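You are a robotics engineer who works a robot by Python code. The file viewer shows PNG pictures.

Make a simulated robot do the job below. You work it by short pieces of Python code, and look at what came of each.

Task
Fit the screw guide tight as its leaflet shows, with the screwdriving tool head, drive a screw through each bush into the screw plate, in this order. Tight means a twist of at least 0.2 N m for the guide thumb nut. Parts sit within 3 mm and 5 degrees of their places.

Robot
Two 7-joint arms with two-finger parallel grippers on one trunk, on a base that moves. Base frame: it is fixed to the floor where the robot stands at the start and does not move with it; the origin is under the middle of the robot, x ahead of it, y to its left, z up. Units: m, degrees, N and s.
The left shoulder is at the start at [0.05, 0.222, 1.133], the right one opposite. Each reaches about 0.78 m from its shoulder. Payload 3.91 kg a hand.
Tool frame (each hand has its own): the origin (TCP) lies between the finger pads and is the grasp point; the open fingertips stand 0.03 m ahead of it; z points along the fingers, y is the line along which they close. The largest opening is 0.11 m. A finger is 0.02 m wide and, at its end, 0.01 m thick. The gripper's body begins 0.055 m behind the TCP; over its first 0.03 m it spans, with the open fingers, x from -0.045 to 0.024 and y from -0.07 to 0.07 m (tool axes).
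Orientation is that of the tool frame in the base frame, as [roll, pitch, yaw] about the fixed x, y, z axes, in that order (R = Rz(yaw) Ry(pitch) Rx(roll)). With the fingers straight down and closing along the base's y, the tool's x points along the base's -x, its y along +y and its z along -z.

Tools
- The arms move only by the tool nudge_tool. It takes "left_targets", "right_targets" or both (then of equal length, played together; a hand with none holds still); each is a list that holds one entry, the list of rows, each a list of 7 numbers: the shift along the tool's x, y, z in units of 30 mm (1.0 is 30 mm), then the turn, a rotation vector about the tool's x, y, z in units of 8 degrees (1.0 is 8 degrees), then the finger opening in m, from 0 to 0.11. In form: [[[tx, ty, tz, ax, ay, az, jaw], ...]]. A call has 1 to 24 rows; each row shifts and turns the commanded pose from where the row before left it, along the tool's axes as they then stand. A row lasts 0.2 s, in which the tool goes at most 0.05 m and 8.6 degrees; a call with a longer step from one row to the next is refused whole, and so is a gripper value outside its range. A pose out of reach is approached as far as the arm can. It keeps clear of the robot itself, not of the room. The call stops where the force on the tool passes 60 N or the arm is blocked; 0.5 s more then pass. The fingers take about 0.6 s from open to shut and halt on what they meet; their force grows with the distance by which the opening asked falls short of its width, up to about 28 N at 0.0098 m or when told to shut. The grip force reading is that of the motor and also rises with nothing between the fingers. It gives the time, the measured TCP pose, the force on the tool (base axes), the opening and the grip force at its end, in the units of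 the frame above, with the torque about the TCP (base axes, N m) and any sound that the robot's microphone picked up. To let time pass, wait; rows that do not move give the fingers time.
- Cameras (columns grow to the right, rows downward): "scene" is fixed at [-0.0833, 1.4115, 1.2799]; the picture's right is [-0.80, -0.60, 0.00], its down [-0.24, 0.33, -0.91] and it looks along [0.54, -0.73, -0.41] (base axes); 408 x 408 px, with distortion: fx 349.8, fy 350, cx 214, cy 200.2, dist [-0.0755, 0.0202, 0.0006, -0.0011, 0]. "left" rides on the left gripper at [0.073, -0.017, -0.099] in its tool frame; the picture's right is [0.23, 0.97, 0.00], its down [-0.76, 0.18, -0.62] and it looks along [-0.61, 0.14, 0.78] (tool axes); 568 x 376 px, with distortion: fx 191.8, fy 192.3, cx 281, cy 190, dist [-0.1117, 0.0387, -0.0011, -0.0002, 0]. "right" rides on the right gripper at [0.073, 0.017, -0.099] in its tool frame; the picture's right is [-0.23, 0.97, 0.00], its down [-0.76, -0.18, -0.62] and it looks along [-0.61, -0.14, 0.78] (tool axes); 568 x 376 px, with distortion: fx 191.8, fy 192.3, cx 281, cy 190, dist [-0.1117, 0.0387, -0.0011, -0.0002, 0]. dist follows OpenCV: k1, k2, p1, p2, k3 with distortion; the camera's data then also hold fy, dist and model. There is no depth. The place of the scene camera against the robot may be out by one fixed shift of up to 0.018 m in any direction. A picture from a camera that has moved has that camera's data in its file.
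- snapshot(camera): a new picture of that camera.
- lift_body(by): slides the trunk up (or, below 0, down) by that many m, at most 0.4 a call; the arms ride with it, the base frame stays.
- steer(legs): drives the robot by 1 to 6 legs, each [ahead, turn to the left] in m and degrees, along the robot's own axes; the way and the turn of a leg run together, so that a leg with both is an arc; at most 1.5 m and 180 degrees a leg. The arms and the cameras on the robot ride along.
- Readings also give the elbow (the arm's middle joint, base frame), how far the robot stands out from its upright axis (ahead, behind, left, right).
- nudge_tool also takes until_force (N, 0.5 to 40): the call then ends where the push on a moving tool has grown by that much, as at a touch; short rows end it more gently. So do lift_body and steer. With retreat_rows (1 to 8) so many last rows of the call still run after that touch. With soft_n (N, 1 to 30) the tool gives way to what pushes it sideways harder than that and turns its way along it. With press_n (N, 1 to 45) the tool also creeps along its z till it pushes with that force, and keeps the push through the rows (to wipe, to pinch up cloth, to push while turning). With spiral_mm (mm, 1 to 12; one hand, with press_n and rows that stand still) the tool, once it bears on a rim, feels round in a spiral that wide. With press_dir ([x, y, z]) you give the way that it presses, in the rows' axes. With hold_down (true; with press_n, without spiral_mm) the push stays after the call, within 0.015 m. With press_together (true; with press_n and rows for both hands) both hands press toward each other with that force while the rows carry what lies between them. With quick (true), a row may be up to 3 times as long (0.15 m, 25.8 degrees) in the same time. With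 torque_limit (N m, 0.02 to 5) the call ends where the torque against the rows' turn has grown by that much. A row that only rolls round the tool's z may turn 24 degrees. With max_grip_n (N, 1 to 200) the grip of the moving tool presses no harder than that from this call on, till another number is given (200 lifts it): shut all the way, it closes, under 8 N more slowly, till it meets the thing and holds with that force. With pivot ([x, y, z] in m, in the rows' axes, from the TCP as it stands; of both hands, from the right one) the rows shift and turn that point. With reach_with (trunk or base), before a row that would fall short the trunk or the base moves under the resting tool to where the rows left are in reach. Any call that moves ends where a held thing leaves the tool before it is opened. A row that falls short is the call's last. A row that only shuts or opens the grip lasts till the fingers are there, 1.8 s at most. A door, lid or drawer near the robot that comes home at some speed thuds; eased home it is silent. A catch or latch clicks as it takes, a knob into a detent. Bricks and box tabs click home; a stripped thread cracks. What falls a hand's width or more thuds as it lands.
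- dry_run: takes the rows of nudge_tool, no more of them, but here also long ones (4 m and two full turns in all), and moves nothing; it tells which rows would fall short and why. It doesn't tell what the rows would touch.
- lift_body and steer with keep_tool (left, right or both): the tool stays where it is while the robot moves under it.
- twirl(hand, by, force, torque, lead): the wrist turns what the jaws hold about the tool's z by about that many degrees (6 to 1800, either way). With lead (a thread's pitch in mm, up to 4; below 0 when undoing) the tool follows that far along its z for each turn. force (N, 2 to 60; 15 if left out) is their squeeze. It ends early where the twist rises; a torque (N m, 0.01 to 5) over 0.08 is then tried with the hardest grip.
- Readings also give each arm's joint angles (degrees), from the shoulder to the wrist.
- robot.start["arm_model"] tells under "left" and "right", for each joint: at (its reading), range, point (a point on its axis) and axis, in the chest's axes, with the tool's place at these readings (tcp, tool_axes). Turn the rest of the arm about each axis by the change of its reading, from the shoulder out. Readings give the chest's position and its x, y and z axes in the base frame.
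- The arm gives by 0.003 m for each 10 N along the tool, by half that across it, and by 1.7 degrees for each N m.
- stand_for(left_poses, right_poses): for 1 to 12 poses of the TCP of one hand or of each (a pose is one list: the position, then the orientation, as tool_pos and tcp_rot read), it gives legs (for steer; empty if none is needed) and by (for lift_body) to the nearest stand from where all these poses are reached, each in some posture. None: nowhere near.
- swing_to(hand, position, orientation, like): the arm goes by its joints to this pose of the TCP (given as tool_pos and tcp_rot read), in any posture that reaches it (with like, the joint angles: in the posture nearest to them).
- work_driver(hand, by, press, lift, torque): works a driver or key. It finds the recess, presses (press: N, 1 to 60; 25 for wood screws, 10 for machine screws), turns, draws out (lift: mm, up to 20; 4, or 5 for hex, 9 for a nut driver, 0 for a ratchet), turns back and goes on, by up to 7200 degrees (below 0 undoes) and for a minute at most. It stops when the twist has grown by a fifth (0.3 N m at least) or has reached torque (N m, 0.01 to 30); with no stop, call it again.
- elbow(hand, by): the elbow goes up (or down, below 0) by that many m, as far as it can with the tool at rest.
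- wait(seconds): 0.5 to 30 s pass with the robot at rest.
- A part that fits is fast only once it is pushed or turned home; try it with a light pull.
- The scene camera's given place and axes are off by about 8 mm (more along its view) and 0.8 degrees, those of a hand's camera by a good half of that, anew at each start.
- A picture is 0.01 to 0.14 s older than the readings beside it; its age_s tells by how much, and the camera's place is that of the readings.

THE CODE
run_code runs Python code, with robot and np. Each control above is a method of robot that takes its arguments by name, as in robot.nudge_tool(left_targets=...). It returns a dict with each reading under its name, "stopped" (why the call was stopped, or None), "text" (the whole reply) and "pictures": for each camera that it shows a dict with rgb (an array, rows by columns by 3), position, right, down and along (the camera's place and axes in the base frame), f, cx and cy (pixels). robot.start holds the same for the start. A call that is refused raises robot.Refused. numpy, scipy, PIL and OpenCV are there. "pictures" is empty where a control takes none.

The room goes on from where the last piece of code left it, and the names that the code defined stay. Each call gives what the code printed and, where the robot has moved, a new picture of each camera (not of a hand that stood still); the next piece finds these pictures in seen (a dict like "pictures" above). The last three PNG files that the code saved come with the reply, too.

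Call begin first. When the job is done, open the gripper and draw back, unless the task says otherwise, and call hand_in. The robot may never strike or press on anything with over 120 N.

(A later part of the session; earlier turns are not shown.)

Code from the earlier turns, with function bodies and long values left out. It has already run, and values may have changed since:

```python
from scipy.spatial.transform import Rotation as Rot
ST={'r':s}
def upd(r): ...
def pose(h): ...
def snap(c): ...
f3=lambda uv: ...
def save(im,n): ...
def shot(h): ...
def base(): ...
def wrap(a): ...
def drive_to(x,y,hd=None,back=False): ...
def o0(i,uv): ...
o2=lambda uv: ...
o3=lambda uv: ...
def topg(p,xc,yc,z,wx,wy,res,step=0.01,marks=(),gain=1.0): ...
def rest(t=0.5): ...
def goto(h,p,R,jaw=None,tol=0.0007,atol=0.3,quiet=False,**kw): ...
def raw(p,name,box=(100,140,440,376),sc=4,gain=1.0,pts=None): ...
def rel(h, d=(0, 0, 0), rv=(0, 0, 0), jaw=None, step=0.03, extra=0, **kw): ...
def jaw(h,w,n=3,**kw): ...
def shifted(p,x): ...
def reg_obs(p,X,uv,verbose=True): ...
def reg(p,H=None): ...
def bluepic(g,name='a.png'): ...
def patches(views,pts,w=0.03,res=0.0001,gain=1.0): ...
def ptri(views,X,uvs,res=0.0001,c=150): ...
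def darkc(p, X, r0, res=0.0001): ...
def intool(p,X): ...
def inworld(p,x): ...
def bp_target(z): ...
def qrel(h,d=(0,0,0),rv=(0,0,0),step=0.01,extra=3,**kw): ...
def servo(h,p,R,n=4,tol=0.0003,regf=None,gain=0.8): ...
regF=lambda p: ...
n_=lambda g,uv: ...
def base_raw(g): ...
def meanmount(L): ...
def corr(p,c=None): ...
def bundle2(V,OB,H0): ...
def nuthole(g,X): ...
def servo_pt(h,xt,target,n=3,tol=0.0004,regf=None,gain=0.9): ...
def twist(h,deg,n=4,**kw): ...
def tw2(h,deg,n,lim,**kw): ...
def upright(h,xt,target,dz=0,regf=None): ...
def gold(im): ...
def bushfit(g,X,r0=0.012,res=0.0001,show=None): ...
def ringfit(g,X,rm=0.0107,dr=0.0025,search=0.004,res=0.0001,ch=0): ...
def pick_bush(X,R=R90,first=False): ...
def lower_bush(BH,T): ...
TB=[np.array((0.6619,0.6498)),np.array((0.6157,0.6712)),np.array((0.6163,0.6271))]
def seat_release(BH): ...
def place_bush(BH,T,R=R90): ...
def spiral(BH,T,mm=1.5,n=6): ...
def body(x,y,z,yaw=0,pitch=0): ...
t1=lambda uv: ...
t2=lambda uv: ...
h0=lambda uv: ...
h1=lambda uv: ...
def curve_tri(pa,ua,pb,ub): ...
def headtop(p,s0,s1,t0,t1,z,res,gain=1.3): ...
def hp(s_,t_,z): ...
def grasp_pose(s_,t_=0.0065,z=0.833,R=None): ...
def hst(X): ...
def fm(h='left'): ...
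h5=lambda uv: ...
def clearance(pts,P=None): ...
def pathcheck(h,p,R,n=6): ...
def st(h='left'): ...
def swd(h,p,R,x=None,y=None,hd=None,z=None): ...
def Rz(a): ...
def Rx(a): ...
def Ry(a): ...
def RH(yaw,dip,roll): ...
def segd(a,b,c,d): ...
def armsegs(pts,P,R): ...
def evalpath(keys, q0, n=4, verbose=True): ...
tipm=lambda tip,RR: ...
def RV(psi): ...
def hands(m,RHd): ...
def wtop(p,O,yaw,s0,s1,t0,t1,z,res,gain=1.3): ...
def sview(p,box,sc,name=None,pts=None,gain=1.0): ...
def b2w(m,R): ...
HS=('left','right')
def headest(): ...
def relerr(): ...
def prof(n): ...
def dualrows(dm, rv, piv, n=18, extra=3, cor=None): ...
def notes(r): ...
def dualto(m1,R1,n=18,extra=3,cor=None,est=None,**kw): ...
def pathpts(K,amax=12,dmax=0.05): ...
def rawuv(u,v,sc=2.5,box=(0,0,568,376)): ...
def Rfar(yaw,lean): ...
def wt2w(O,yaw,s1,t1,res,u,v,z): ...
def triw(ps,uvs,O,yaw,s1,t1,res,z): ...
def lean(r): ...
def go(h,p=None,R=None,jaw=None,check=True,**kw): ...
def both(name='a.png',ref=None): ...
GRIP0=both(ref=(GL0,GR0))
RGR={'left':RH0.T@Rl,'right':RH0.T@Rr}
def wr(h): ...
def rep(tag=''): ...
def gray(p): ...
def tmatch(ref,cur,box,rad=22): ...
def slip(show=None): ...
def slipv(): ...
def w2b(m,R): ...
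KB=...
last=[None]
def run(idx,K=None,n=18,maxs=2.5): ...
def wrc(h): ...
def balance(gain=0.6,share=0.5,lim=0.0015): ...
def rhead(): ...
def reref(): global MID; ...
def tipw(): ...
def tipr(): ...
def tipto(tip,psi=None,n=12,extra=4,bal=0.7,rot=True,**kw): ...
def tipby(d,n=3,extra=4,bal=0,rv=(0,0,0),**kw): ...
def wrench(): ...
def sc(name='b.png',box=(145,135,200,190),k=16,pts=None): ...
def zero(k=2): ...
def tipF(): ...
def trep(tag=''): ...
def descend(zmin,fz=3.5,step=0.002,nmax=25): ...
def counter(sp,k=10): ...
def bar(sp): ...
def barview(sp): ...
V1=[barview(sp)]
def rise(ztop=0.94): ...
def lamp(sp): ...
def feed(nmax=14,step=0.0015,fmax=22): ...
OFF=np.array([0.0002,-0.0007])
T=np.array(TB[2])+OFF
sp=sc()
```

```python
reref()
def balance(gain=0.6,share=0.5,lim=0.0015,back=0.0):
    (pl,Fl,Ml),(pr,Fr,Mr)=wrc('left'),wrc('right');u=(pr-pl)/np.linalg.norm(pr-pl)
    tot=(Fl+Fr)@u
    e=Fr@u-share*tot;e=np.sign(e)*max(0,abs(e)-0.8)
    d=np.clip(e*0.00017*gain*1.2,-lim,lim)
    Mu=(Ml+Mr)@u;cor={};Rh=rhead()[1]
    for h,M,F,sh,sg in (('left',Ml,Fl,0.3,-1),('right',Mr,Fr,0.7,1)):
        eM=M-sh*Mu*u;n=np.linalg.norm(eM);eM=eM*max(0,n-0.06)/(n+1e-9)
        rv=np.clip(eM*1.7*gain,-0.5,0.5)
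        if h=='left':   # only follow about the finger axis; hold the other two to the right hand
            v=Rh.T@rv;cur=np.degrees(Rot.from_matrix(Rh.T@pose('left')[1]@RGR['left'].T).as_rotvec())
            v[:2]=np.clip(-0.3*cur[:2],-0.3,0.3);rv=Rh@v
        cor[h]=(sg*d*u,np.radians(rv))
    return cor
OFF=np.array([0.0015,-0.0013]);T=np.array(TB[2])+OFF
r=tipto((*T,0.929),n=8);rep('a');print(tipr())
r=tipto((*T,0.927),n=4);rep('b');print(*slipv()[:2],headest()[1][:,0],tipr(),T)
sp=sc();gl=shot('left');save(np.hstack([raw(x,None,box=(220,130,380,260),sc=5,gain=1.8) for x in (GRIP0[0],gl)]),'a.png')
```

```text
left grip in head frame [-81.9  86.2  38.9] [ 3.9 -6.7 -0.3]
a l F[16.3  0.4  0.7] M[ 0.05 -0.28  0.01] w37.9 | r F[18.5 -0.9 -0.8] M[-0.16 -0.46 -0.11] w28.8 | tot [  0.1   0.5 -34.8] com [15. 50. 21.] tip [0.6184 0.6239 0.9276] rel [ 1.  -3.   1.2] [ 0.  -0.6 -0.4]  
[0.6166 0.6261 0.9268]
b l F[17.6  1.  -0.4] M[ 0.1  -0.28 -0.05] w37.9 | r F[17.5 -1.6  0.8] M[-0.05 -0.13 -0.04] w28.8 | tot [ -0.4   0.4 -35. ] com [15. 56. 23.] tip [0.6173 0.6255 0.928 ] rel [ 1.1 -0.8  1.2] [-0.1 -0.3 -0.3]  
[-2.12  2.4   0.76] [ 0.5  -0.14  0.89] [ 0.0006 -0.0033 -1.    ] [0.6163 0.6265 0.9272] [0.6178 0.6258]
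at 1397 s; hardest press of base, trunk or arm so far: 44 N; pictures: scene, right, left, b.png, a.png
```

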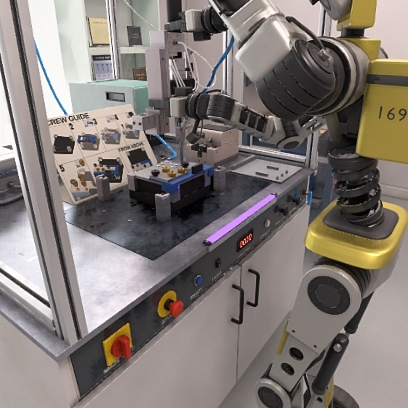

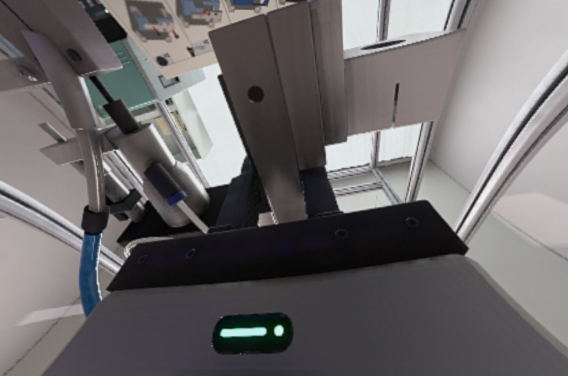

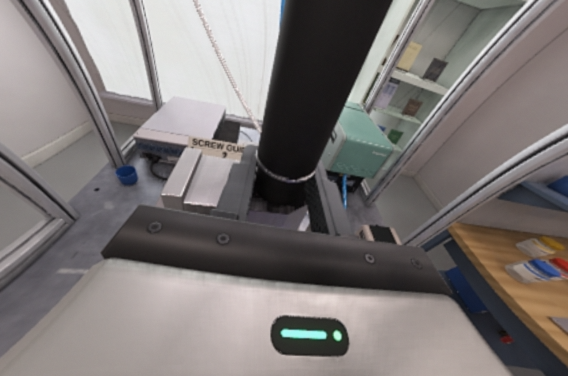

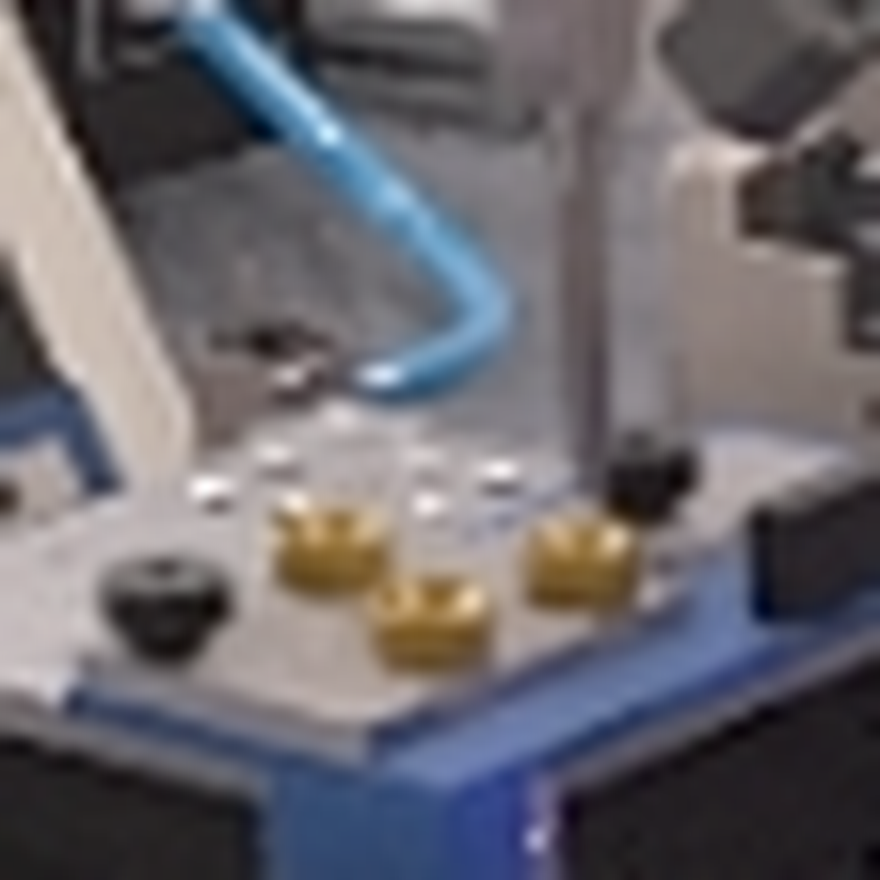

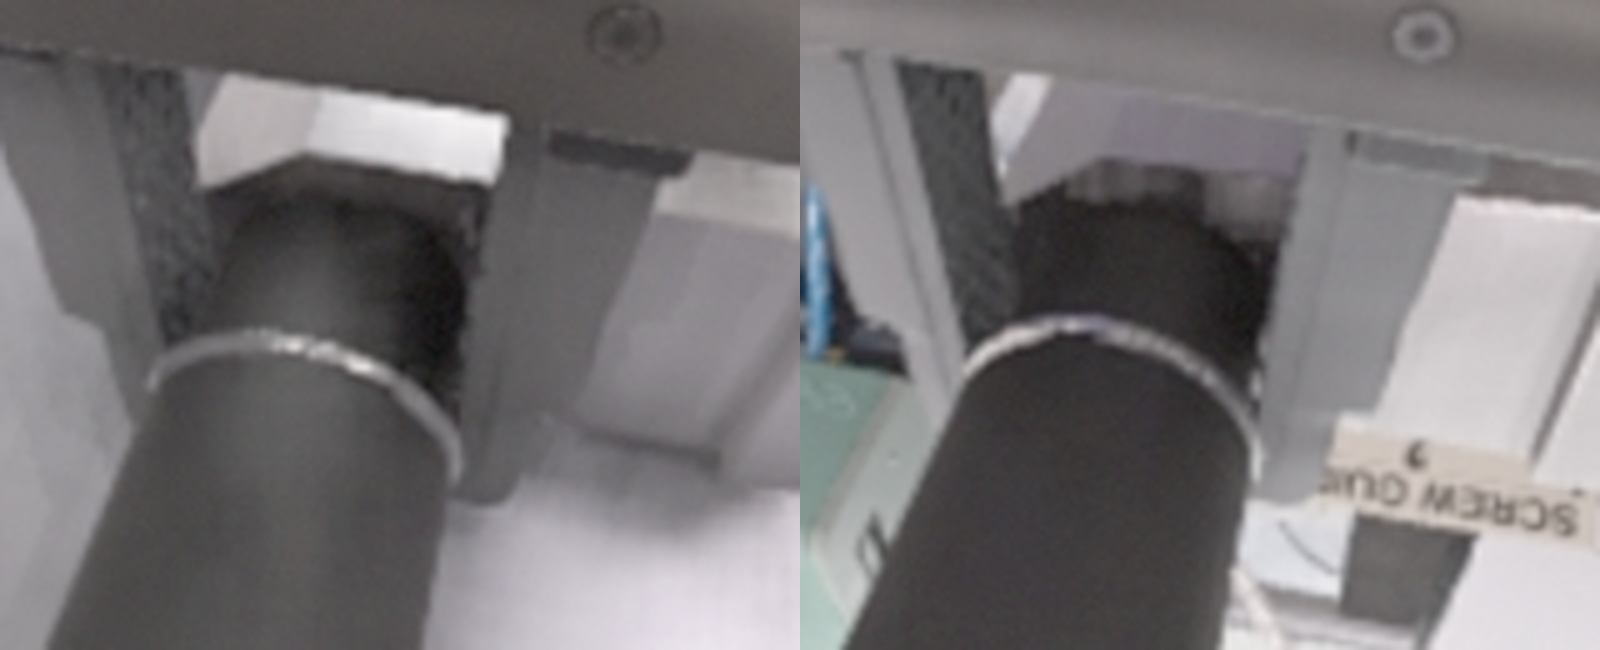

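```python
zero(3)
r=tipby((0.0012,0.0005,-0.006),n=6,bal=0.5);trep()
descend(0.882,step=0.003,nmax=26)
sp=sc();print(*slipv()[:2],headest()[1][:,0])
```

```text
t 1401.2 tip [0.6183 0.626  0.9221] Ftip [-0.1  0.3 -0.1] Tz 0.01 Fz l/r -17.4 -17.8 w 0.0379 0.0288  
0 t 1402.7 tip [0.6177 0.6254 0.9194] Ftip [-0.1  0.1  0.1] Tz -0.04 Fz l/r -17.1 -17.7 w 0.0379 0.0288  
1 t 1404.2 tip [0.6189 0.626  0.9155] Ftip [-0.1 -0.   0. ] Tz -0.03 Fz l/r -16.6 -18.3 w 0.0379 0.0288  
2 t 1405.7 tip [0.6191 0.6269 0.9126] Ftip [ 0.  -0.1  0.1] Tz 0.02 Fz l/r -17.0 -17.8 w 0.0379 0.0288  
3 t 1407.2 tip [0.6213 0.6268 0.9095] Ftip [-0.1  0.2 -0.3] Tz 0.03 Fz l/r -17.6 -17.6 w 0.0379 0.0288  
4 t 1408.7 tip [0.6214 0.6256 0.9068] Ftip [ 0.4 -0.1 -0. ] Tz 0.04 Fz l/r -15.8 -19.3 w 0.0379 0.0288  
5 t 1410.2 tip [0.6208 0.6257 0.9038] Ftip [ 0.4 -0.4  0.2] Tz -0.00 Fz l/r -16.4 -18.4 w 0.0379 0.0288  
6 t 1411.7 tip [0.6205 0.6269 0.9011] Ftip [ 0.1 -0.2  0. ] Tz 0.01 Fz l/r -17.4 -17.4 w 0.0379 0.0288  
7 t 1413.2 tip [0.6203 0.6258 0.8983] Ftip [ 0.5 -0.2  0.1] Tz 0.02 Fz l/r -17.9 -17.0 w 0.0379 0.0288  
8 t 1414.7 tip [0.6213 0.6253 0.895 ] Ftip [-0.8 -0.2 -0.1] Tz -0.01 Fz l/r -18.1 -17.0 w 0.0379 0.0288  
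9 t 1416.2 tip [0.6201 0.6255 0.8937] Ftip [-0.2  0.1 -0.1] Tz -0.00 Fz l/r -16.4 -18.6 w 0.0379 0.0288  
10 t 1417.7 tip [0.6206 0.6248 0.8925] Ftip [0.4 0.6 0.5] Tz 0.05 Fz l/r -17.1 -17.3 w 0.0379 0.0288  
11 t 1419.2 tip [0.6205 0.6256 0.8928] Ftip [ 0.7 -0.3  0.2] Tz 0.01 Fz l/r -18.1 -16.6 w 0.0379 0.0288  
12 t 1420.7 tip [0.621  0.6246 0.8911] Ftip [-0.2  0.3  0.3] Tz 0.05 Fz l/r -19.4 -15.2 w 0.0379 0.0288  
13 t 1422.2 tip [0.622  0.6259 0.8901] Ftip [-0.   0.2  0.3] Tz -0.00 Fz l/r -16.3 -18.3 w 0.0379 0.0288  
14 t 1423.7 tip [0.6225 0.6264 0.8898] Ftip [-0.1 -0.2  0.1] Tz 0.10 Fz l/r -15.7 -19.2 w 0.0379 0.0288  
15 t 1425.2 tip [0.6223 0.6261 0.8892] Ftip [-0.6 -0.6  0.8] Tz 0.07 Fz l/r -17.4 -16.8 w 0.0379 0.0288  
16 t 1426.7 tip [0.621  0.6255 0.8878] Ftip [-0.   0.5  1.2] Tz 0.00 Fz l/r -16.4 -17.3 w 0.0379 0.0288  
17 t 1428.2 tip [0.6217 0.6251 0.8878] Ftip [-0.5  1.1  3.3] Tz -0.01 Fz l/r -16.8 -14.8 w 0.0379 0.0288  
18 t 1429.7 tip [0.6223 0.6259 0.8855] Ftip [-1.1 -0.4  6.1] Tz -0.02 Fz l/r -14.3 -14.6 w 0.0379 0.0288  
axial
[-2.56  2.81  0.79] [0.36 0.11 0.94] [ 0.0117 -0.0076 -0.9999]
at 1430 s; hardest press of base, trunk or arm so far: 44 N; pictures: scene, right, left, b.png
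```

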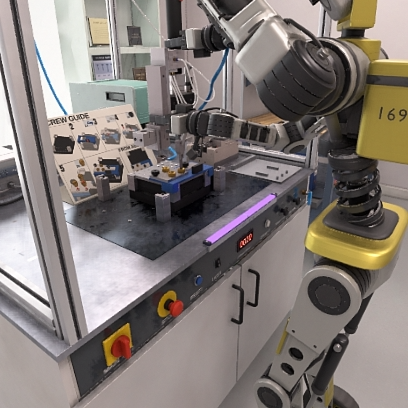

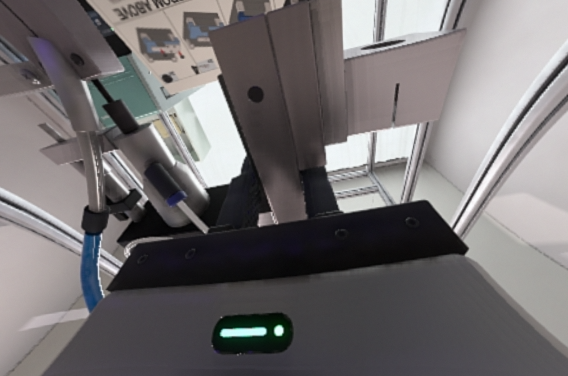

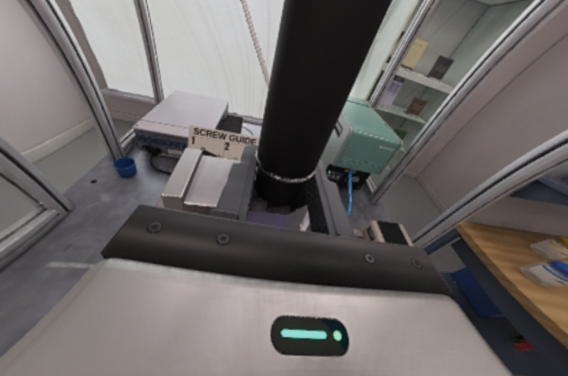

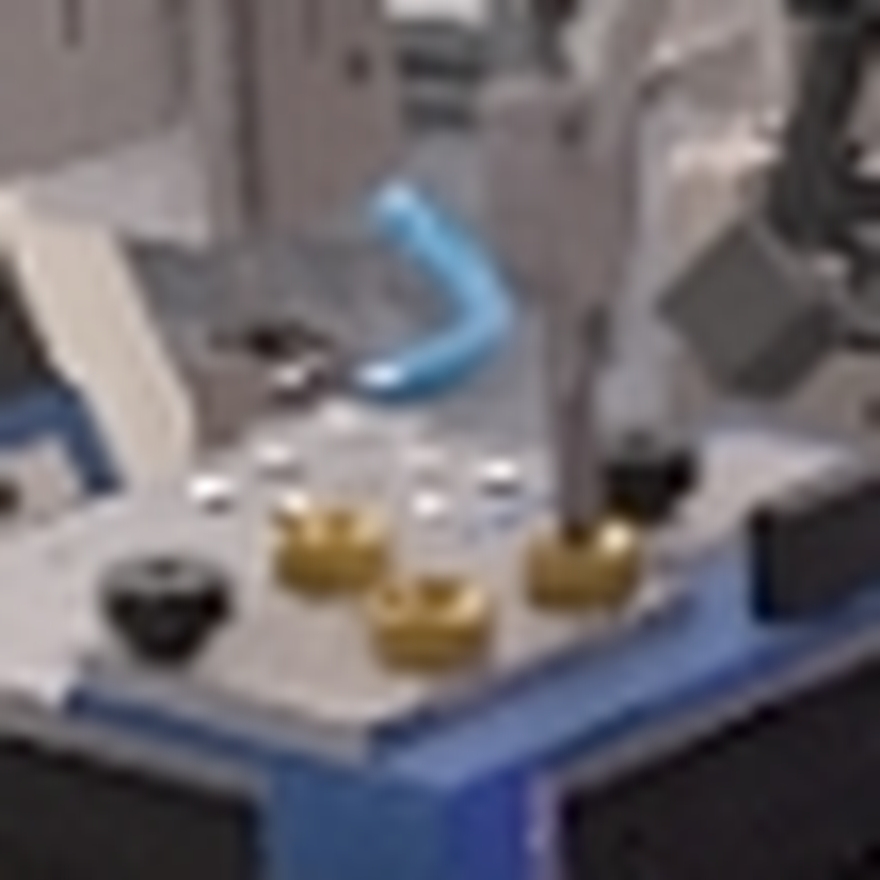

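```python
_bal=balance
def balance(gain=0.6,share=0.5,lim=0.0015):
    c=_bal(gain,share,lim);Rh=rhead()[1];out={}
    for h in HS:
        v=Rh.T@c[h][1];v[1]=0
        if h=='left': v[0]=0
        out[h]=(c[h][0],Rh@v)
    return out
feed(fmax=18)
r=upd(robot.wait(seconds=1.5));trep('hold');sp=snap('scene');V1.append(barview(sp));save(np.hstack(V1[-2:]),'a.png');print(*slipv()[:2],tipr())
```

```text
0 t 1431.2 tip [0.6209 0.6255 0.8853] Ftip [-0.8 -0.7  6.6] Tz 0.07 Fz l/r -14.4 -13.8 w 0.0379 0.0288  
    lamp [216. 150. 254.]
1 t 1432.7 tip [0.6214 0.6259 0.8836] Ftip [-0.1 -1.8  7.5] Tz -0.02 Fz l/r -15.2 -12.2 w 0.0379 0.0288  
    lamp [216. 149. 254.]
2 t 1434.2 tip [0.6216 0.6252 0.8824] Ftip [-1.  -0.4  8.1] Tz -0.01 Fz l/r -14.3 -12.4 w 0.0379 0.0288  
    lamp [217. 150. 254.]
3 t 1435.7 tip [0.6213 0.6249 0.8807] Ftip [-0.8 -0.2  9.8] Tz -0.03 Fz l/r -10.8 -14.3 w 0.0379 0.0288  
    lamp [217. 150. 254.]
4 t 1437.2 tip [0.6214 0.6249 0.8801] Ftip [-0.1 -0.2 10.1] Tz 0.03 Fz l/r -10.8 -14.0 w 0.0379 0.0288  
    lamp [217. 255. 254.]
5 t 1438.7 tip [0.6222 0.6252 0.8779] Ftip [ 0.4  1.1 10.7] Tz 0.06 Fz l/r -10.2 -14.0 w 0.0379 0.0288  
    lamp [216. 255. 254.]
6 t 1440.2 tip [0.6218 0.6248 0.8772] Ftip [-0.2 -0.2 11. ] Tz 0.03 Fz l/r -10.6 -13.2 w 0.0379 0.0288  
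    lamp [216. 255. 254.]
7 t 1441.7 tip [0.6215 0.6248 0.8751] Ftip [-0.2 -0.4 12.7] Tz 0.06 Fz l/r -10.6 -11.7 w 0.0379 0.0288  
    lamp [217. 255. 255.]
8 t 1443.2 tip [0.6215 0.6249 0.8745] Ftip [ 0.2 -0.3 13.4] Tz -0.00 Fz l/r -9.2 -12.3 w 0.0379 0.0288  
    lamp [217. 255. 254.]
9 t 1444.7 tip [0.6222 0.6251 0.8727] Ftip [-0.3  0.9 18.7] Tz 0.06 Fz l/r -6.1 -10.0 w 0.0379 0.0288  
    lamp [217. 255. 254.]
hold t 1446.2 tip [0.6219 0.6253 0.8727] Ftip [ 0.2  1.5 19.6] Tz 0.00 Fz l/r -5.6 -9.6 w 0.0379 0.0288  
[-2.85  2.98  0.83] [0.43 0.26 0.92] [0.6215 0.6262 0.8722]
at 1446 s; hardest press of base, trunk or arm so far: 44 N; pictures: scene, right, left, a.png
```

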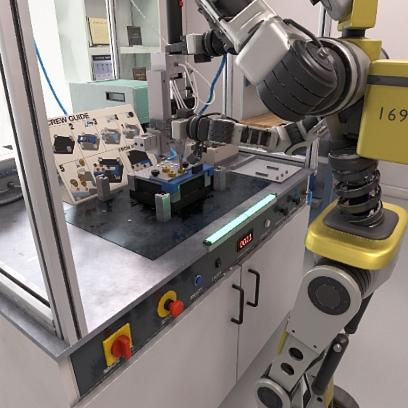

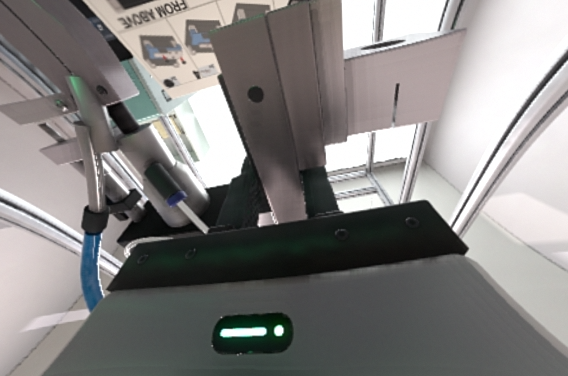

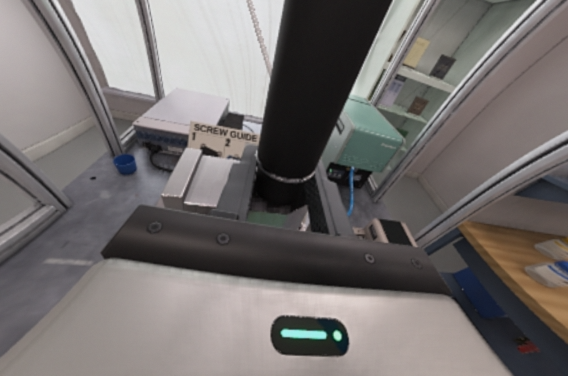

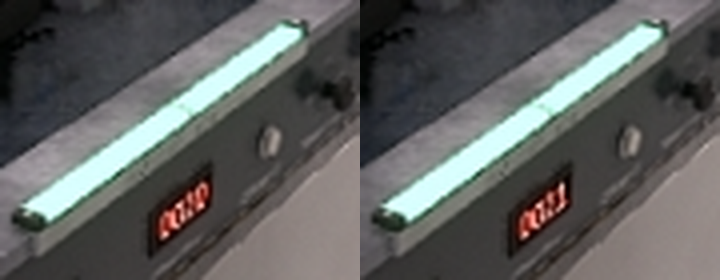

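```python
rise(0.94)
t=tipw();r=tipto((0.635,0.645,0.987),n=18);rep('a');print(*slipv()[:2],headest()[1][:,0],tipr())
sp=sc();print(lamp(sp))
gl=shot('left');gr=shot('right')
save(np.vstack([np.hstack([raw(x,None,box=(220,130,380,260),sc=5,gain=1.8) for x in (GRIP0[0],gl)]),np.hstack([sview(x,(200,110,360,240),5,gain=1.8) for x in (GRIP0[1],gr)])]),'a.png')
```

```text
0 t 1448.1 tip [0.6206 0.6258 0.8791] Ftip [ 0.5 -0.6 10.3] Tz -0.01 Fz l/r -11.3 -13.3 w 0.0379 0.0288  
1 t 1450.0 tip [0.6215 0.6254 0.8838] Ftip [ 0.4 -1.9  7.3] Tz -0.01 Fz l/r -13.0 -14.6 w 0.0379 0.0288  
2 t 1451.9 tip [0.6208 0.6257 0.8879] Ftip [-1.1 -1.5  0.1] Tz 0.06 Fz l/r -19.1 -15.8 w 0.0379 0.0288  
3 t 1454.0 tip [0.6217 0.6254 0.8946] Ftip [-0.5 -0.1 -0.2] Tz -0.01 Fz l/r -16.8 -18.3 w 0.038 0.0288  
4 t 1455.8 tip [0.6211 0.6247 0.9   ] Ftip [ 0.  -0.2 -0.3] Tz 0.06 Fz l/r -16.1 -19.1 w 0.0379 0.0288  
5 t 1457.7 tip [0.6218 0.624  0.9062] Ftip [-0.3 -0.  -0.4] Tz -0.01 Fz l/r -15.8 -19.5 w 0.0378 0.0288  
6 t 1459.6 tip [0.621  0.6253 0.912 ] Ftip [-0.   0.3 -0. ] Tz 0.02 Fz l/r -16.2 -18.7 w 0.0378 0.0288  
7 t 1461.5 tip [0.6206 0.6252 0.9178] Ftip [ 0.1 -0.   0.4] Tz 0.01 Fz l/r -16.7 -17.8 w 0.0378 0.0288  
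8 t 1463.4 tip [0.6208 0.6238 0.9392] Ftip [-0.2  0.1  0.1] Tz -0.03 Fz l/r -16.6 -18.2 w 0.0378 0.0288  
a l F[16.7  1.1 -0. ] M[ 0.17 -0.26 -0.11] w37.8 | r F[18.2 -1.2  0.3] M[-0.17 -0.07 -0.08] w28.8 | tot [ -0.2   0.2 -34.9] com [15. 56. 27.] tip [0.6353 0.645  0.9855] rel [ 2.6 -3.   1.2] [-0.6  0.3 -0.4]  
[-2.87  3.29  0.81] [ 0.53 -0.12  0.9 ] [ 0.0021  0.0008 -1.    ] [0.6356 0.6474 0.984 ]
[217. 150. 254.]
at 1468 s; hardest press of base, trunk or arm so far: 44 N; pictures: scene, right, left, b.png, a.png
```

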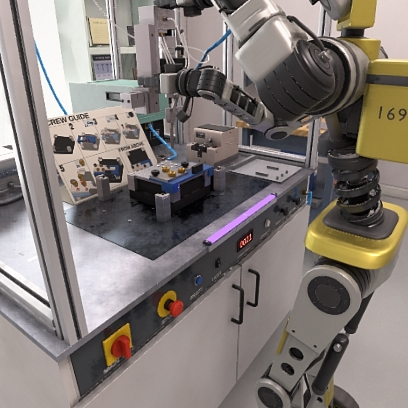

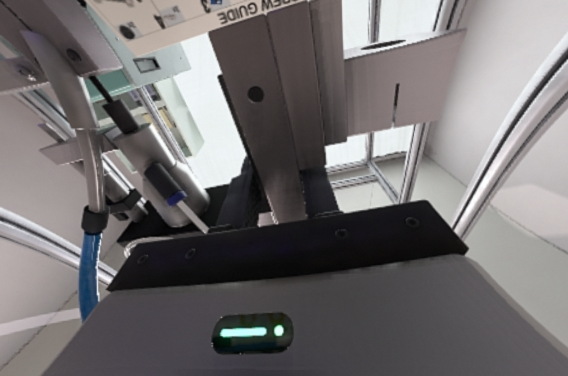

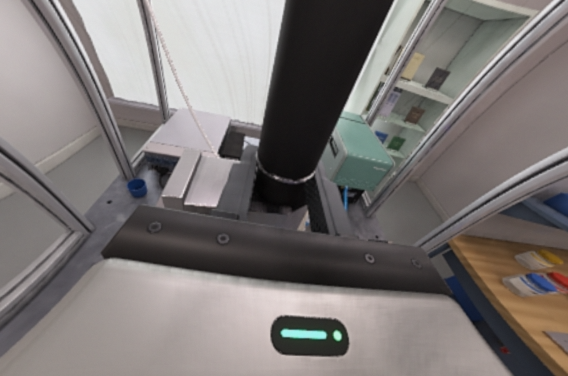

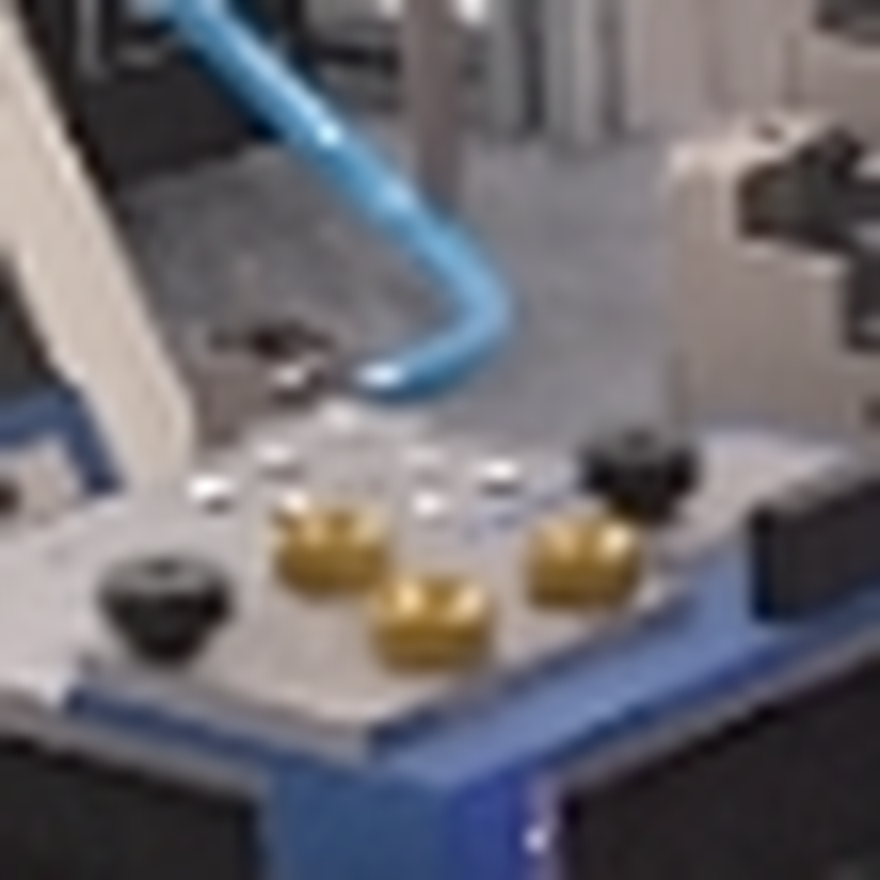

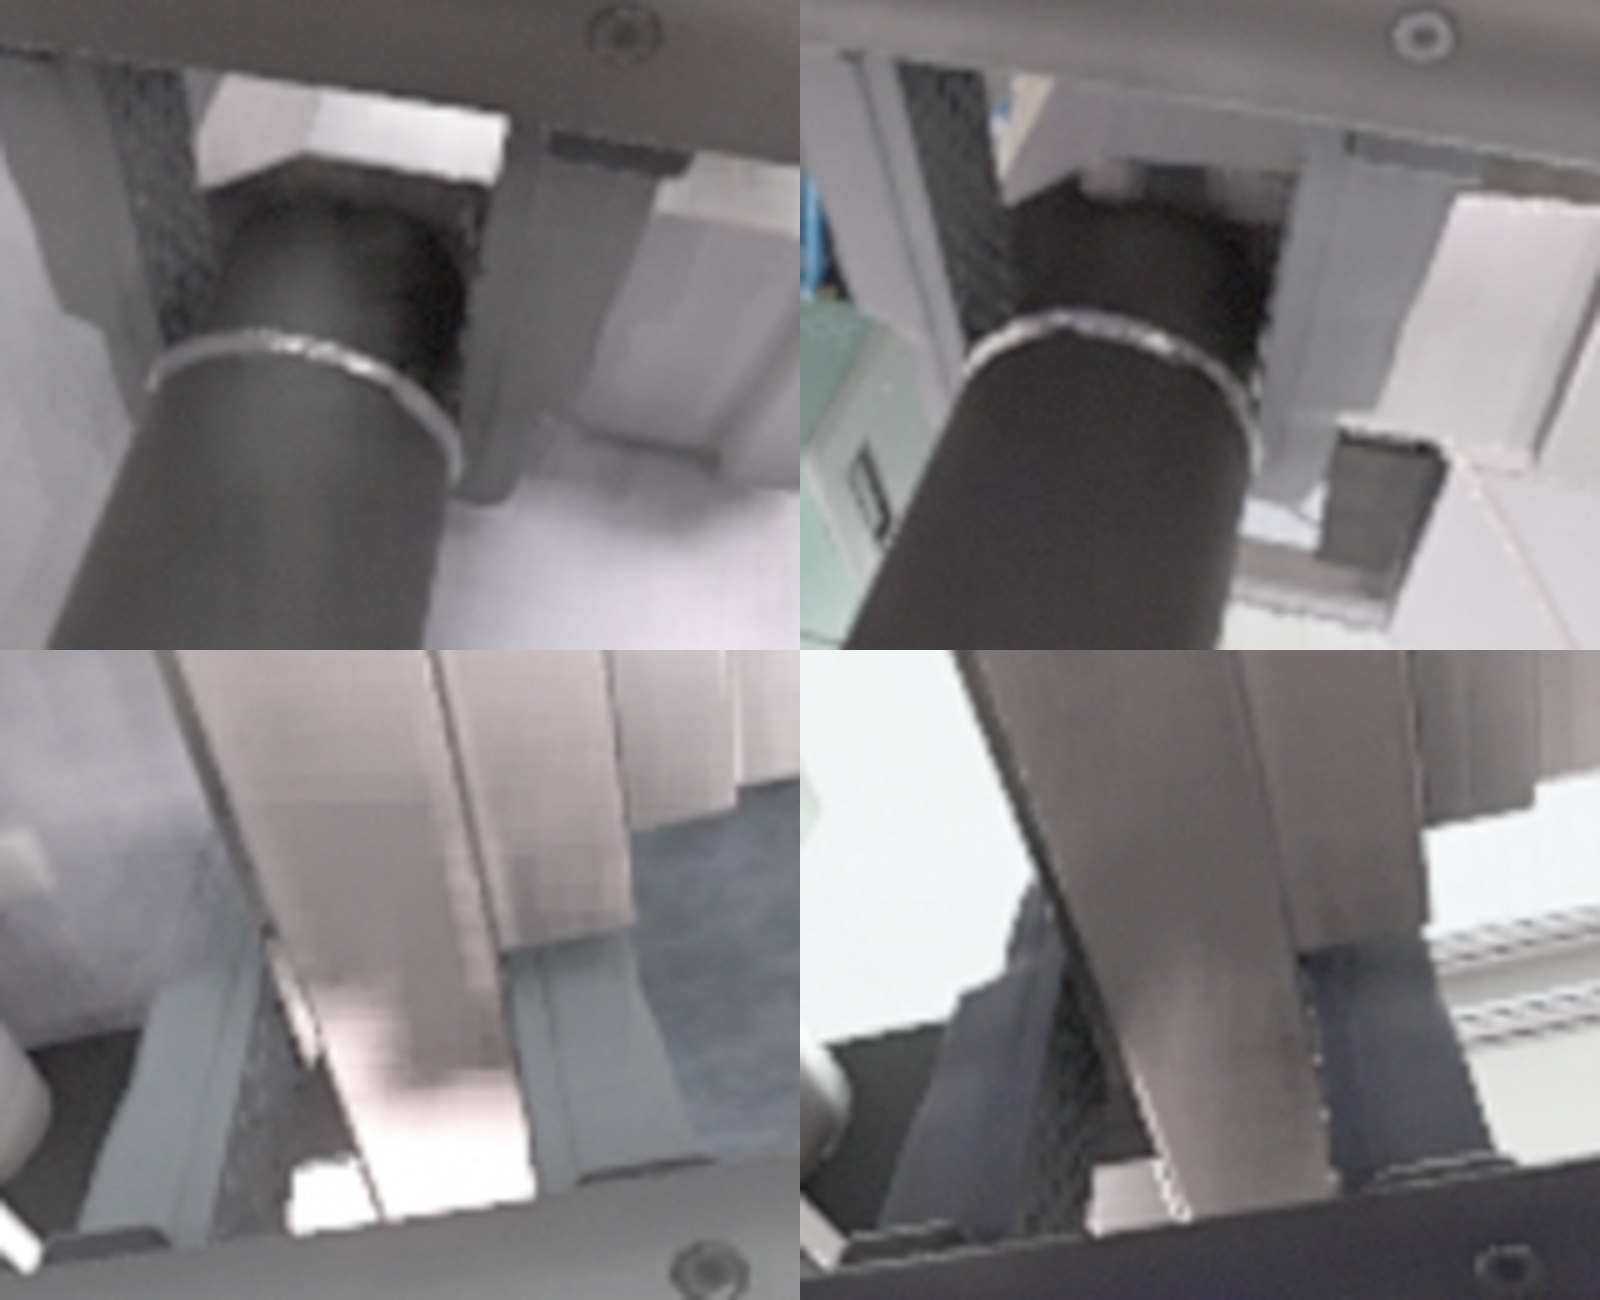

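```python
reref()
r=upd(robot.steer(legs=[[0,12.5]],until_force=20));print(base())
r=upd(robot.wait(seconds=0.8));rep('e');print(*slipv()[:2])
KBr=[w2b(*headest())]+KB[-2::-1]
c=tuple(base())+(ST['r']['chest position'][2],)
q=evalpath([b2w(*k)+(c,) for k in KBr],{h:ST['r'][h+'_joint angles'] for h in HS},n=3)
```

```text
left grip in head frame [-84.8  88.5  37.5] [ 4.5 -7.   0.1]
[0.0724, 0.7063, 11.7]
e l F[17.1  1.2 -0.4] M[-0.12 -0.28 -0.04] w37.7 | r F[17.9 -1.   0.5] M[ 0.12 -0.07 -0.07] w28.8 | tot [  0.   0. -35.] com [13. 55. 25.] tip [0.6362 0.7663 0.9836] rel [-0.3  0.2 -1.8] [-0.1  0.1 -0. ]  
[-1.84  3.68  0.85] [0.61 0.06 0.86]
0 0.00  l[140, 1, -113, 87, 55, -68, -80] e0 mg24 cl171 r[55, 6, -62, 105, -26, -79, 62] e0 mg29 cl290 arms117 tip [0.63 0.77 0.99] rear [0.63 0.76 1.59]
0 0.33  l[139, 5, -113, 92, 53, -70, -68] e0 mg28 cl157 r[54, 13, -65, 109, -24, -78, 56] e0 mg35 cl309 arms120 tip [0.64 0.72 0.98] rear [0.62 0.82 1.57]
0 0.67  l[138, 8, -114, 98, 50, -72, -55] e0 mg31 cl142 r[54, 19, -69, 113, -22, -76, 50] e0 mg31 cl327 arms120 tip [0.64 0.67 0.98] rear [0.6  0.87 1.55]
0 1.00  l[137, 11, -114, 103, 47, -74, -42] e0 mg33 cl126 r[55, 25, -72, 116, -20, -75, 44] e0 mg28 cl344 arms120 tip [0.65 0.63 0.99] rear [0.58 0.92 1.51]
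1 0.33  l[133, 11, -113, 104, 51, -82, -31] e0 mg33 cl118 r[57, 36, -75, 122, -9, -67, 35] e0 mg22 cl297 arms120 tip [0.67 0.59 1.  ] rear [0.56 0.97 1.45]
1 0.67  l[129, 12, -112, 106, 56, -88, -18] e0 mg27 cl107 r[63, 45, -79, 124, 5, -58, 23] e0 mg20 cl257 arms120 tip [0.68 0.56 1.01] rear [0.53 1.   1.38]
1 1.00  l[124, 13, -110, 107, 60, -91, -5] e0 mg24 cl94 r[70, 51, -84, 124, 21, -50, 7] e0 mg20 cl232 arms120 tip [0.71 0.54 1.03] rear [0.49 1.03 1.31]
2 0.33  l[119, 13, -108, 103, 67, -92, 2] e0 mg23 cl87 r[79, 55, -88, 120, 47, -46, -18] e0 mg24 cl219 arms120 tip [0.74 0.53 1.03] rear [0.47 1.03 1.24]
2 0.67  l[113, 13, -105, 99, 73, -91, 9] e0 mg24 cl80 r[83, 54, -89, 112, 70, -52, -44] e0 mg32 cl223 arms120 tip [0.77 0.53 1.04] rear [0.45 1.02 1.18]
2 1.00  l[107, 14, -103, 96, 78, -89, 16] e0 mg26 cl72 r[86, 49, -89, 101, 83, -63, -63] e0 mg43 cl242 arms120 tip [0.8  0.54 1.04] rear [0.42 1.   1.12]
3 0.33  l[102, 9, -101, 84, 82, -86, 18] e0 mg29 cl91 r[87, 43, -89, 85, 90, -72, -83] e0 mg43 cl268 arms120 tip [0.85 0.54 1.03] rear [0.42 0.96 1.08]
3 0.67  l[96, 3, -99, 72, 85, -83, 20] e0 mg26 cl117 r[89, 34, -90, 64, 93, -81, -102] e0 mg34 cl311 arms120 tip [0.9  0.55 1.02] rear [0.42 0.91 1.05]
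3 1.00  l[91, -3, -96, 58, 88, -80, 20] e0 mg20 cl151 r[89, 19, -93, 33, 92, -88, -125] e0 mg27 cl389 arms105 tip [0.95 0.55 1.01] rear [0.43 0.85 1.01]
at 1472 s; hardest press of base, trunk or arm so far: 44 N; pictures: scene, right, left
```

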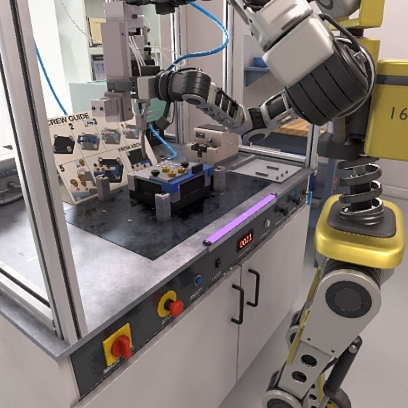

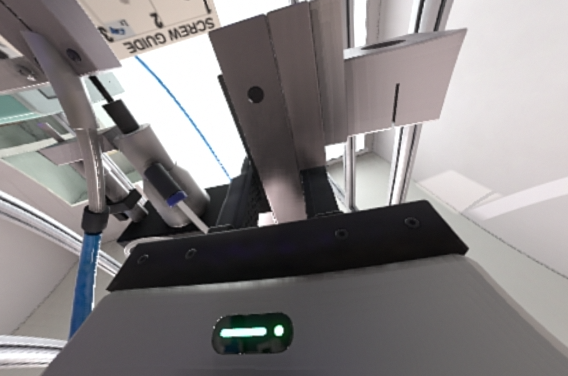

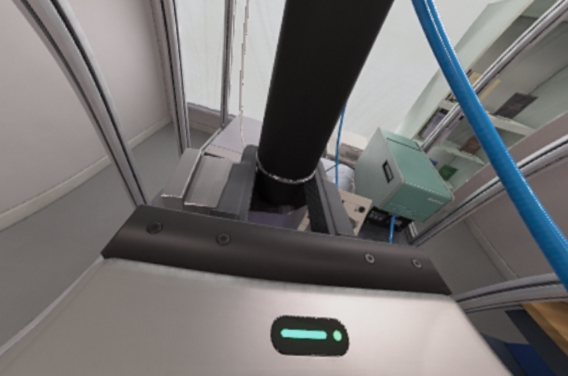

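```python
def balance(gain=0.6,share=0.5,lim=0.0015):
    (pl,Fl,Ml),(pr,Fr,Mr)=wrc('left'),wrc('right');u=(pr-pl)/np.linalg.norm(pr-pl)
    e=Fr@u-share*((Fl+Fr)@u);e=np.sign(e)*max(0,abs(e)-0.8)
    d=np.clip(e*0.00017*gain*1.2,-lim,lim)
    Mu=(Ml+Mr)@u;cor={};Rh=rhead()[1]
    for h,M,sh,sg,db in (('left',Ml,0.3,-1,[0.15,0.25,0.08]),('right',Mr,0.7,1,[0.1,0.18,0.08])):
        v=Rh.T@(M-sh*Mu*u);v=np.sign(v)*np.maximum(0,np.abs(v)-db)
        cor[h]=(sg*d*u,np.radians(Rh@np.clip(v*1.7*gain,-0.4,0.4)))
    return cor
KWr=[b2w(*k) for k in pathpts(KBr,amax=10,dmax=0.04)];print(len(KWr));last[0]=None
run(range(0,7),KWr)
```

```text
18
0 l F[18.4 -2.2 -0.2] M[ 0.05 -0.26  0.02] w37.7 | r F[16.3 -2.6 -0.1] M[-0.11 -0.23 -0.23] w28.8 | tot [ -0.1   0.4 -35.1] com [14. 56. 23.] tip [0.6393 0.7273 0.9773] rel [-0.4  1.9 -1.2] [-0.1  0.4  0. ]  
    slip [-2.26  4.33  0.76] [0.66 0.22 0.89] q [ 139    5 -112   92   53  -70  -72] [ 54  10 -64 108 -25 -78  57]
1 l F[16.8 -5.1 -0. ] M[-0.03 -0.22 -0.01] w37.7 | r F[16.9 -4.1 -0.7] M[-0.11 -0.35 -0.3 ] w28.8 | tot [ -0.3   0.3 -34.9] com [14. 53. 23.] tip [0.6463 0.6921 0.9746] rel [-1.3  1.3  0.8] [-0.2 -0.1 -0.1]  
    slip [-2.3   4.37  0.77] [0.69 0.19 0.92] q [ 137    8 -112   96   50  -72  -63] [ 54  15 -66 111 -23 -77  52]
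2 l F[15.2 -5.3 -1.1] M[ 0.01 -0.23 -0.01] w37.7 | r F[16.7 -7.7 -0.3] M[-0.21 -0.19 -0.28] w28.8 | tot [ -0.   -0.  -34.5] com [18. 60. 21.] tip [0.6513 0.6556 0.9771] rel [-0.9  0.2  0.5] [-0.5  0.  -0.6]  
    slip [-1.77  4.75  0.78] [0.48 0.48 0.89] q [ 136   10 -111  100   47  -75  -53] [ 54  20 -69 114 -22 -76  48]
3 l F[16.5 -7.6 -1.5] M[ 0.13 -0.27 -0.13] w37.7 | r F[ 13.6 -10.   -0.8] M[-0.34 -0.1   0.02] w28.8 | tot [ -0.3   0.3 -34.9] com [19. 59. 23.] tip [0.6573 0.625  0.986 ] rel [0.2 1.1 1.8] [-0.2 -0.1 -0.5]  
    slip [-2.37  4.97  0.8 ] [0.37 0.52 0.92] q [ 133   14 -111  104   45  -77  -45] [ 54  24 -71 116 -20 -75  43]
4 l F[15.1 -8.1 -2.5] M[-0.09 -0.27  0.16] w37.8 | r F[ 12.8 -12.   -2.3] M[-0.21 -0.13  0.07] w28.8 | tot [  0.1   0.  -34.8] com [16. 54. 23.] tip [0.6659 0.5985 0.9893] rel [ 0.   0.9 -0.5] [-0.4 -0.3 -0.6]  
    slip [-2.49  5.06  0.8 ] [0.55 0.24 0.9 ] q [ 132   13 -110  105   47  -82  -37] [ 56  31 -73 120 -14 -70  38]
5 l F[ 13.6 -10.2  -4.6] M[-0.09 -0.23  0.13] w37.8 | r F[ 11.8 -12.5  -2.9] M[-0.23 -0.   -0.08] w28.8 | tot [ -0.1   0.1 -34.9] com [15. 54. 22.] tip [0.6737 0.5775 0.9955] rel [-0.1  0.3  1.1] [-0.2 -0.2 -0.6]  
    slip [-2.42  5.25  0.8 ] [0.58 0.28 0.88] q [ 129   13 -109  105   50  -87  -30] [ 57  37 -74 123  -6 -65  32]
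6 l F[ 13.2 -12.   -5.7] M[-0.14 -0.21  0.01] w37.7 | r F[  9.  -12.7  -5.2] M[-0.32 -0.12  0.02] w28.8 | tot [  0.2   0.6 -35. ] com [14. 55. 21.] tip [0.6854 0.5588 1.0055] rel [0.6 0.3 2.1] [-0.3 -0.7 -0.8]  
    slip [-2.29  5.29  0.78] [0.62 0.33 0.89] q [ 126   13 -108  106   52  -90  -23] [ 61  43 -77 125   3 -61  25]
at 1504 s; hardest press of base, trunk or arm so far: 44 N; pictures: scene, right, left, a.png
```

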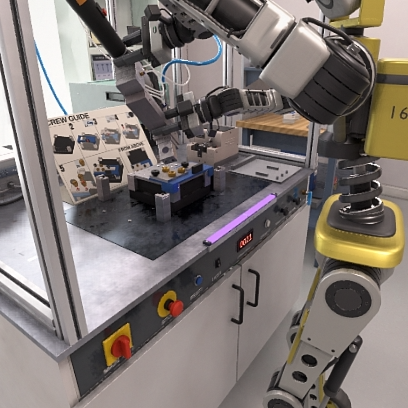

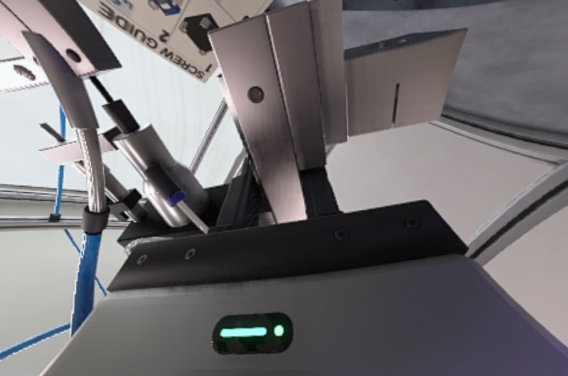

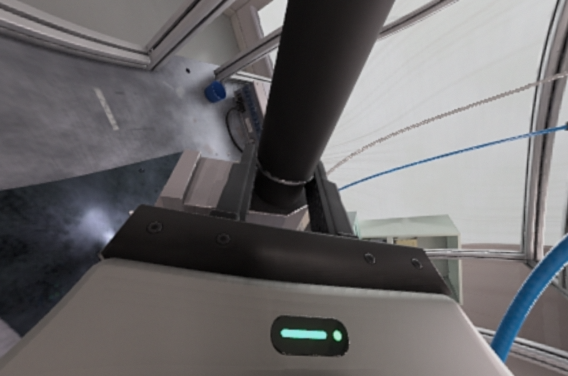

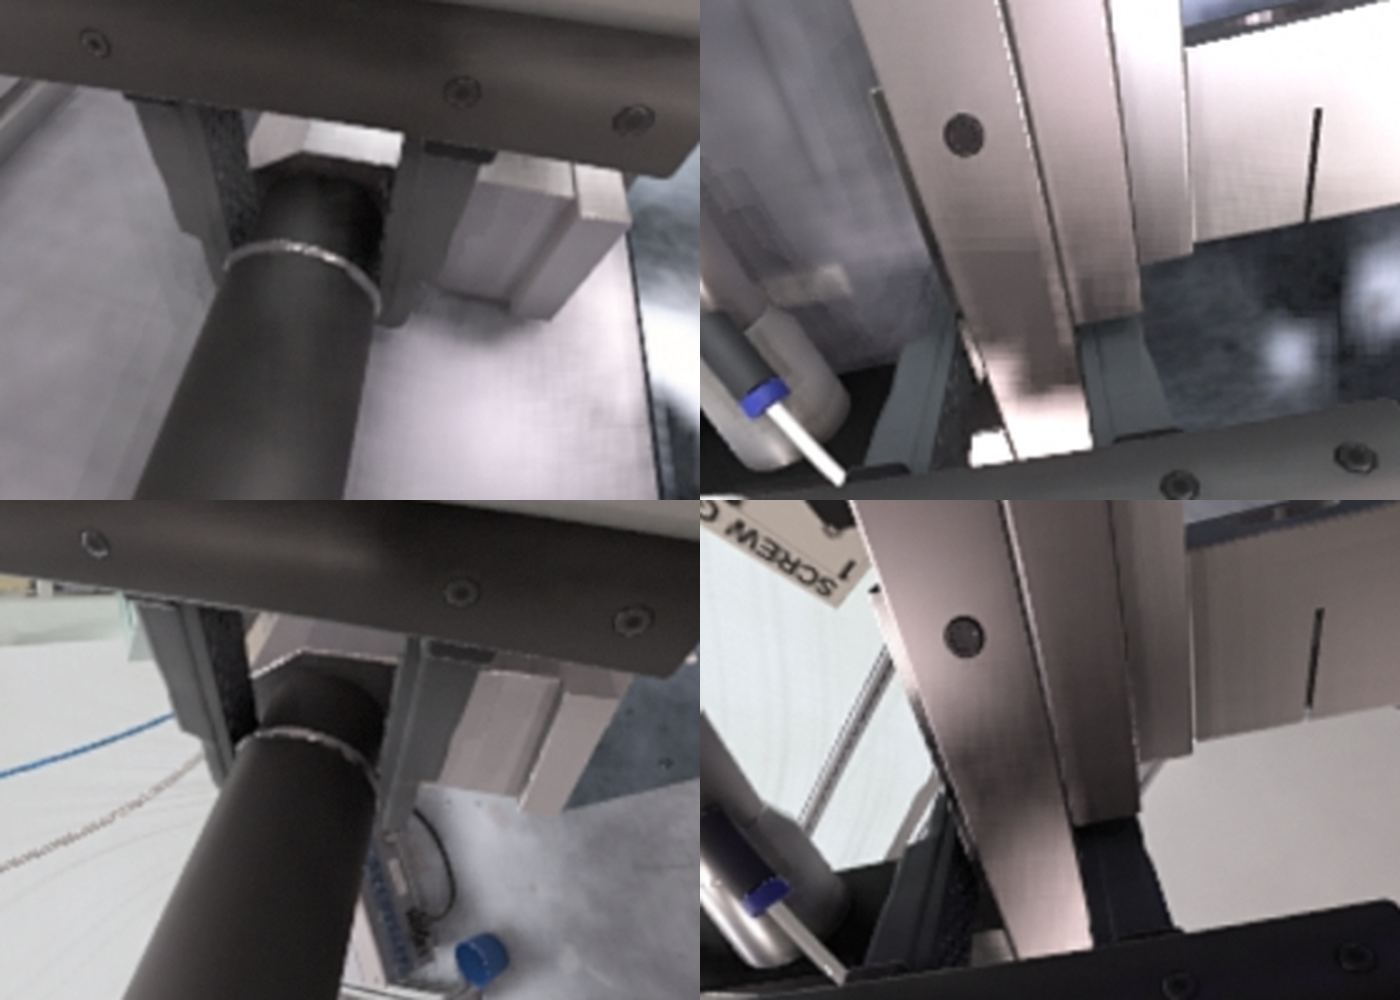

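```python
run(range(7,14),KWr)
sp=snap('scene');sview(sp,(0,0,330,260),4,'b.png');
```

```text
7 l F[ 11.7 -12.7  -7. ] M[-0.15 -0.18  0.07] w37.7 | r F[  7.9 -13.   -6.3] M[-0.28  0.03 -0.1 ] w28.8 | tot [ -0.1  -0.  -35. ] com [16. 56. 24.] tip [0.6994 0.5461 1.0143] rel [-0.1  0.1  1.4] [-0.3 -0.1 -0.9]  
    slip [-2.9   5.33  0.78] [0.59 0.47 0.88] q [ 123   14 -107  107   54  -93  -15] [ 64  47 -79 125  12 -55  16]
8 l F[  9.  -13.3  -7.9] M[ 0.04 -0.1  -0.06] w37.7 | r F[  7.6 -13.   -8.4] M[-0.51 -0.02 -0.06] w28.8 | tot [  0.1  -0.  -35.1] com [15. 55. 27.] tip [0.7136 0.5405 1.0215] rel [0.8 0.9 0.5] [-0.6 -0.3 -0.8]  
    slip [-2.38  5.36  0.79] [0.55 0.56 0.88] q [ 120   15 -106  108   56  -96   -7] [ 68  50 -82 124  21 -51   6]
9 l F[  7.2 -11.4 -10.3] M[ 0.01 -0.09  0.04] w37.7 | r F[  6.  -14.2 -10.3] M[-0.54 -0.03  0.09] w28.8 | tot [ -0.2   0.7 -35.3] com [15. 58. 25.] tip [0.7308 0.5332 1.0309] rel [ 0.3 -1.2  0.8] [-0.7 -0.3 -0.8]  
    slip [-2.57  5.15  0.81] [0.44 0.61 0.89] q [ 117   15 -104  106   60  -96   -2] [ 78  53 -88 122  37 -47  -6]
10 l F[  3.1  -9.8 -12.4] M[-0.03 -0.2  -0.06] w37.7 | r F[  8.6 -13.3 -11.3] M[-0.51  0.19  0.09] w28.8 | tot [  0.5  -0.1 -35.1] com [12. 59. 25.] tip [0.7468 0.5303 1.0341] rel [0.7 0.6 1.1] [-1.1 -0.3 -0.9]  
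    slip [-2.51  5.05  0.85] [0.43 0.61 0.9 ] q [ 114   14 -103  103   64  -97    2] [ 84  54 -92 118  54 -46 -21]
11 l F[  4.8  -9.9 -14. ] M[ 0.29 -0.11  0.01] w37.7 | r F[  4.6 -11.  -12.6] M[-0.8   0.11  0.14] w28.8 | tot [  0.2  -0.1 -35.2] com [10. 59. 27.] tip [0.769  0.5312 1.0353] rel [ 0.  -0.   2.4] [-1.2 -0.5 -0.9]  
    slip [-2.01  5.15  0.84] [0.52 0.71 0.9 ] q [ 110   14 -101  100   68  -96    7] [ 87  53 -93 113  68 -49 -38]
12 l F[  2.5  -7.2 -14.3] M[-0.03 -0.23 -0.02] w37.7 | r F[  4.1 -10.6 -15.2] M[-0.53  0.05  0.26] w28.8 | tot [  0.4   0.3 -35. ] com [11. 60. 29.] tip [0.7877 0.5369 1.0384] rel [ 0.8 -0.9  1. ] [-1.2 -0.5 -0.8]  
    slip [-1.83  5.03  0.78] [0.46 0.57 0.89] q [ 106   15 -100   99   70  -95   12] [ 89  51 -94 108  78 -54 -51]
13 l F[  5.9  -8.2 -15. ] M[ 0.01 -0.14 -0.06] w37.5 | r F[ -0.9  -6.2 -16.3] M[-0.58 -0.    0.01] w28.8 | tot [  0.1   0.1 -34.8] com [14. 61. 31.] tip [0.805  0.5416 1.0342] rel [0.4 2.3 0.7] [-1.9 -0.1 -0.8]  
    slip [-1.47  5.05  0.77] [0.49 0.77 0.91] q [103  15 -98  97  74 -94  16] [ 91  48 -94 101  86 -62 -63]
at 1538 s; hardest press of base, trunk or arm so far: 44 N; pictures: scene, right, left, a.png, b.png
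```

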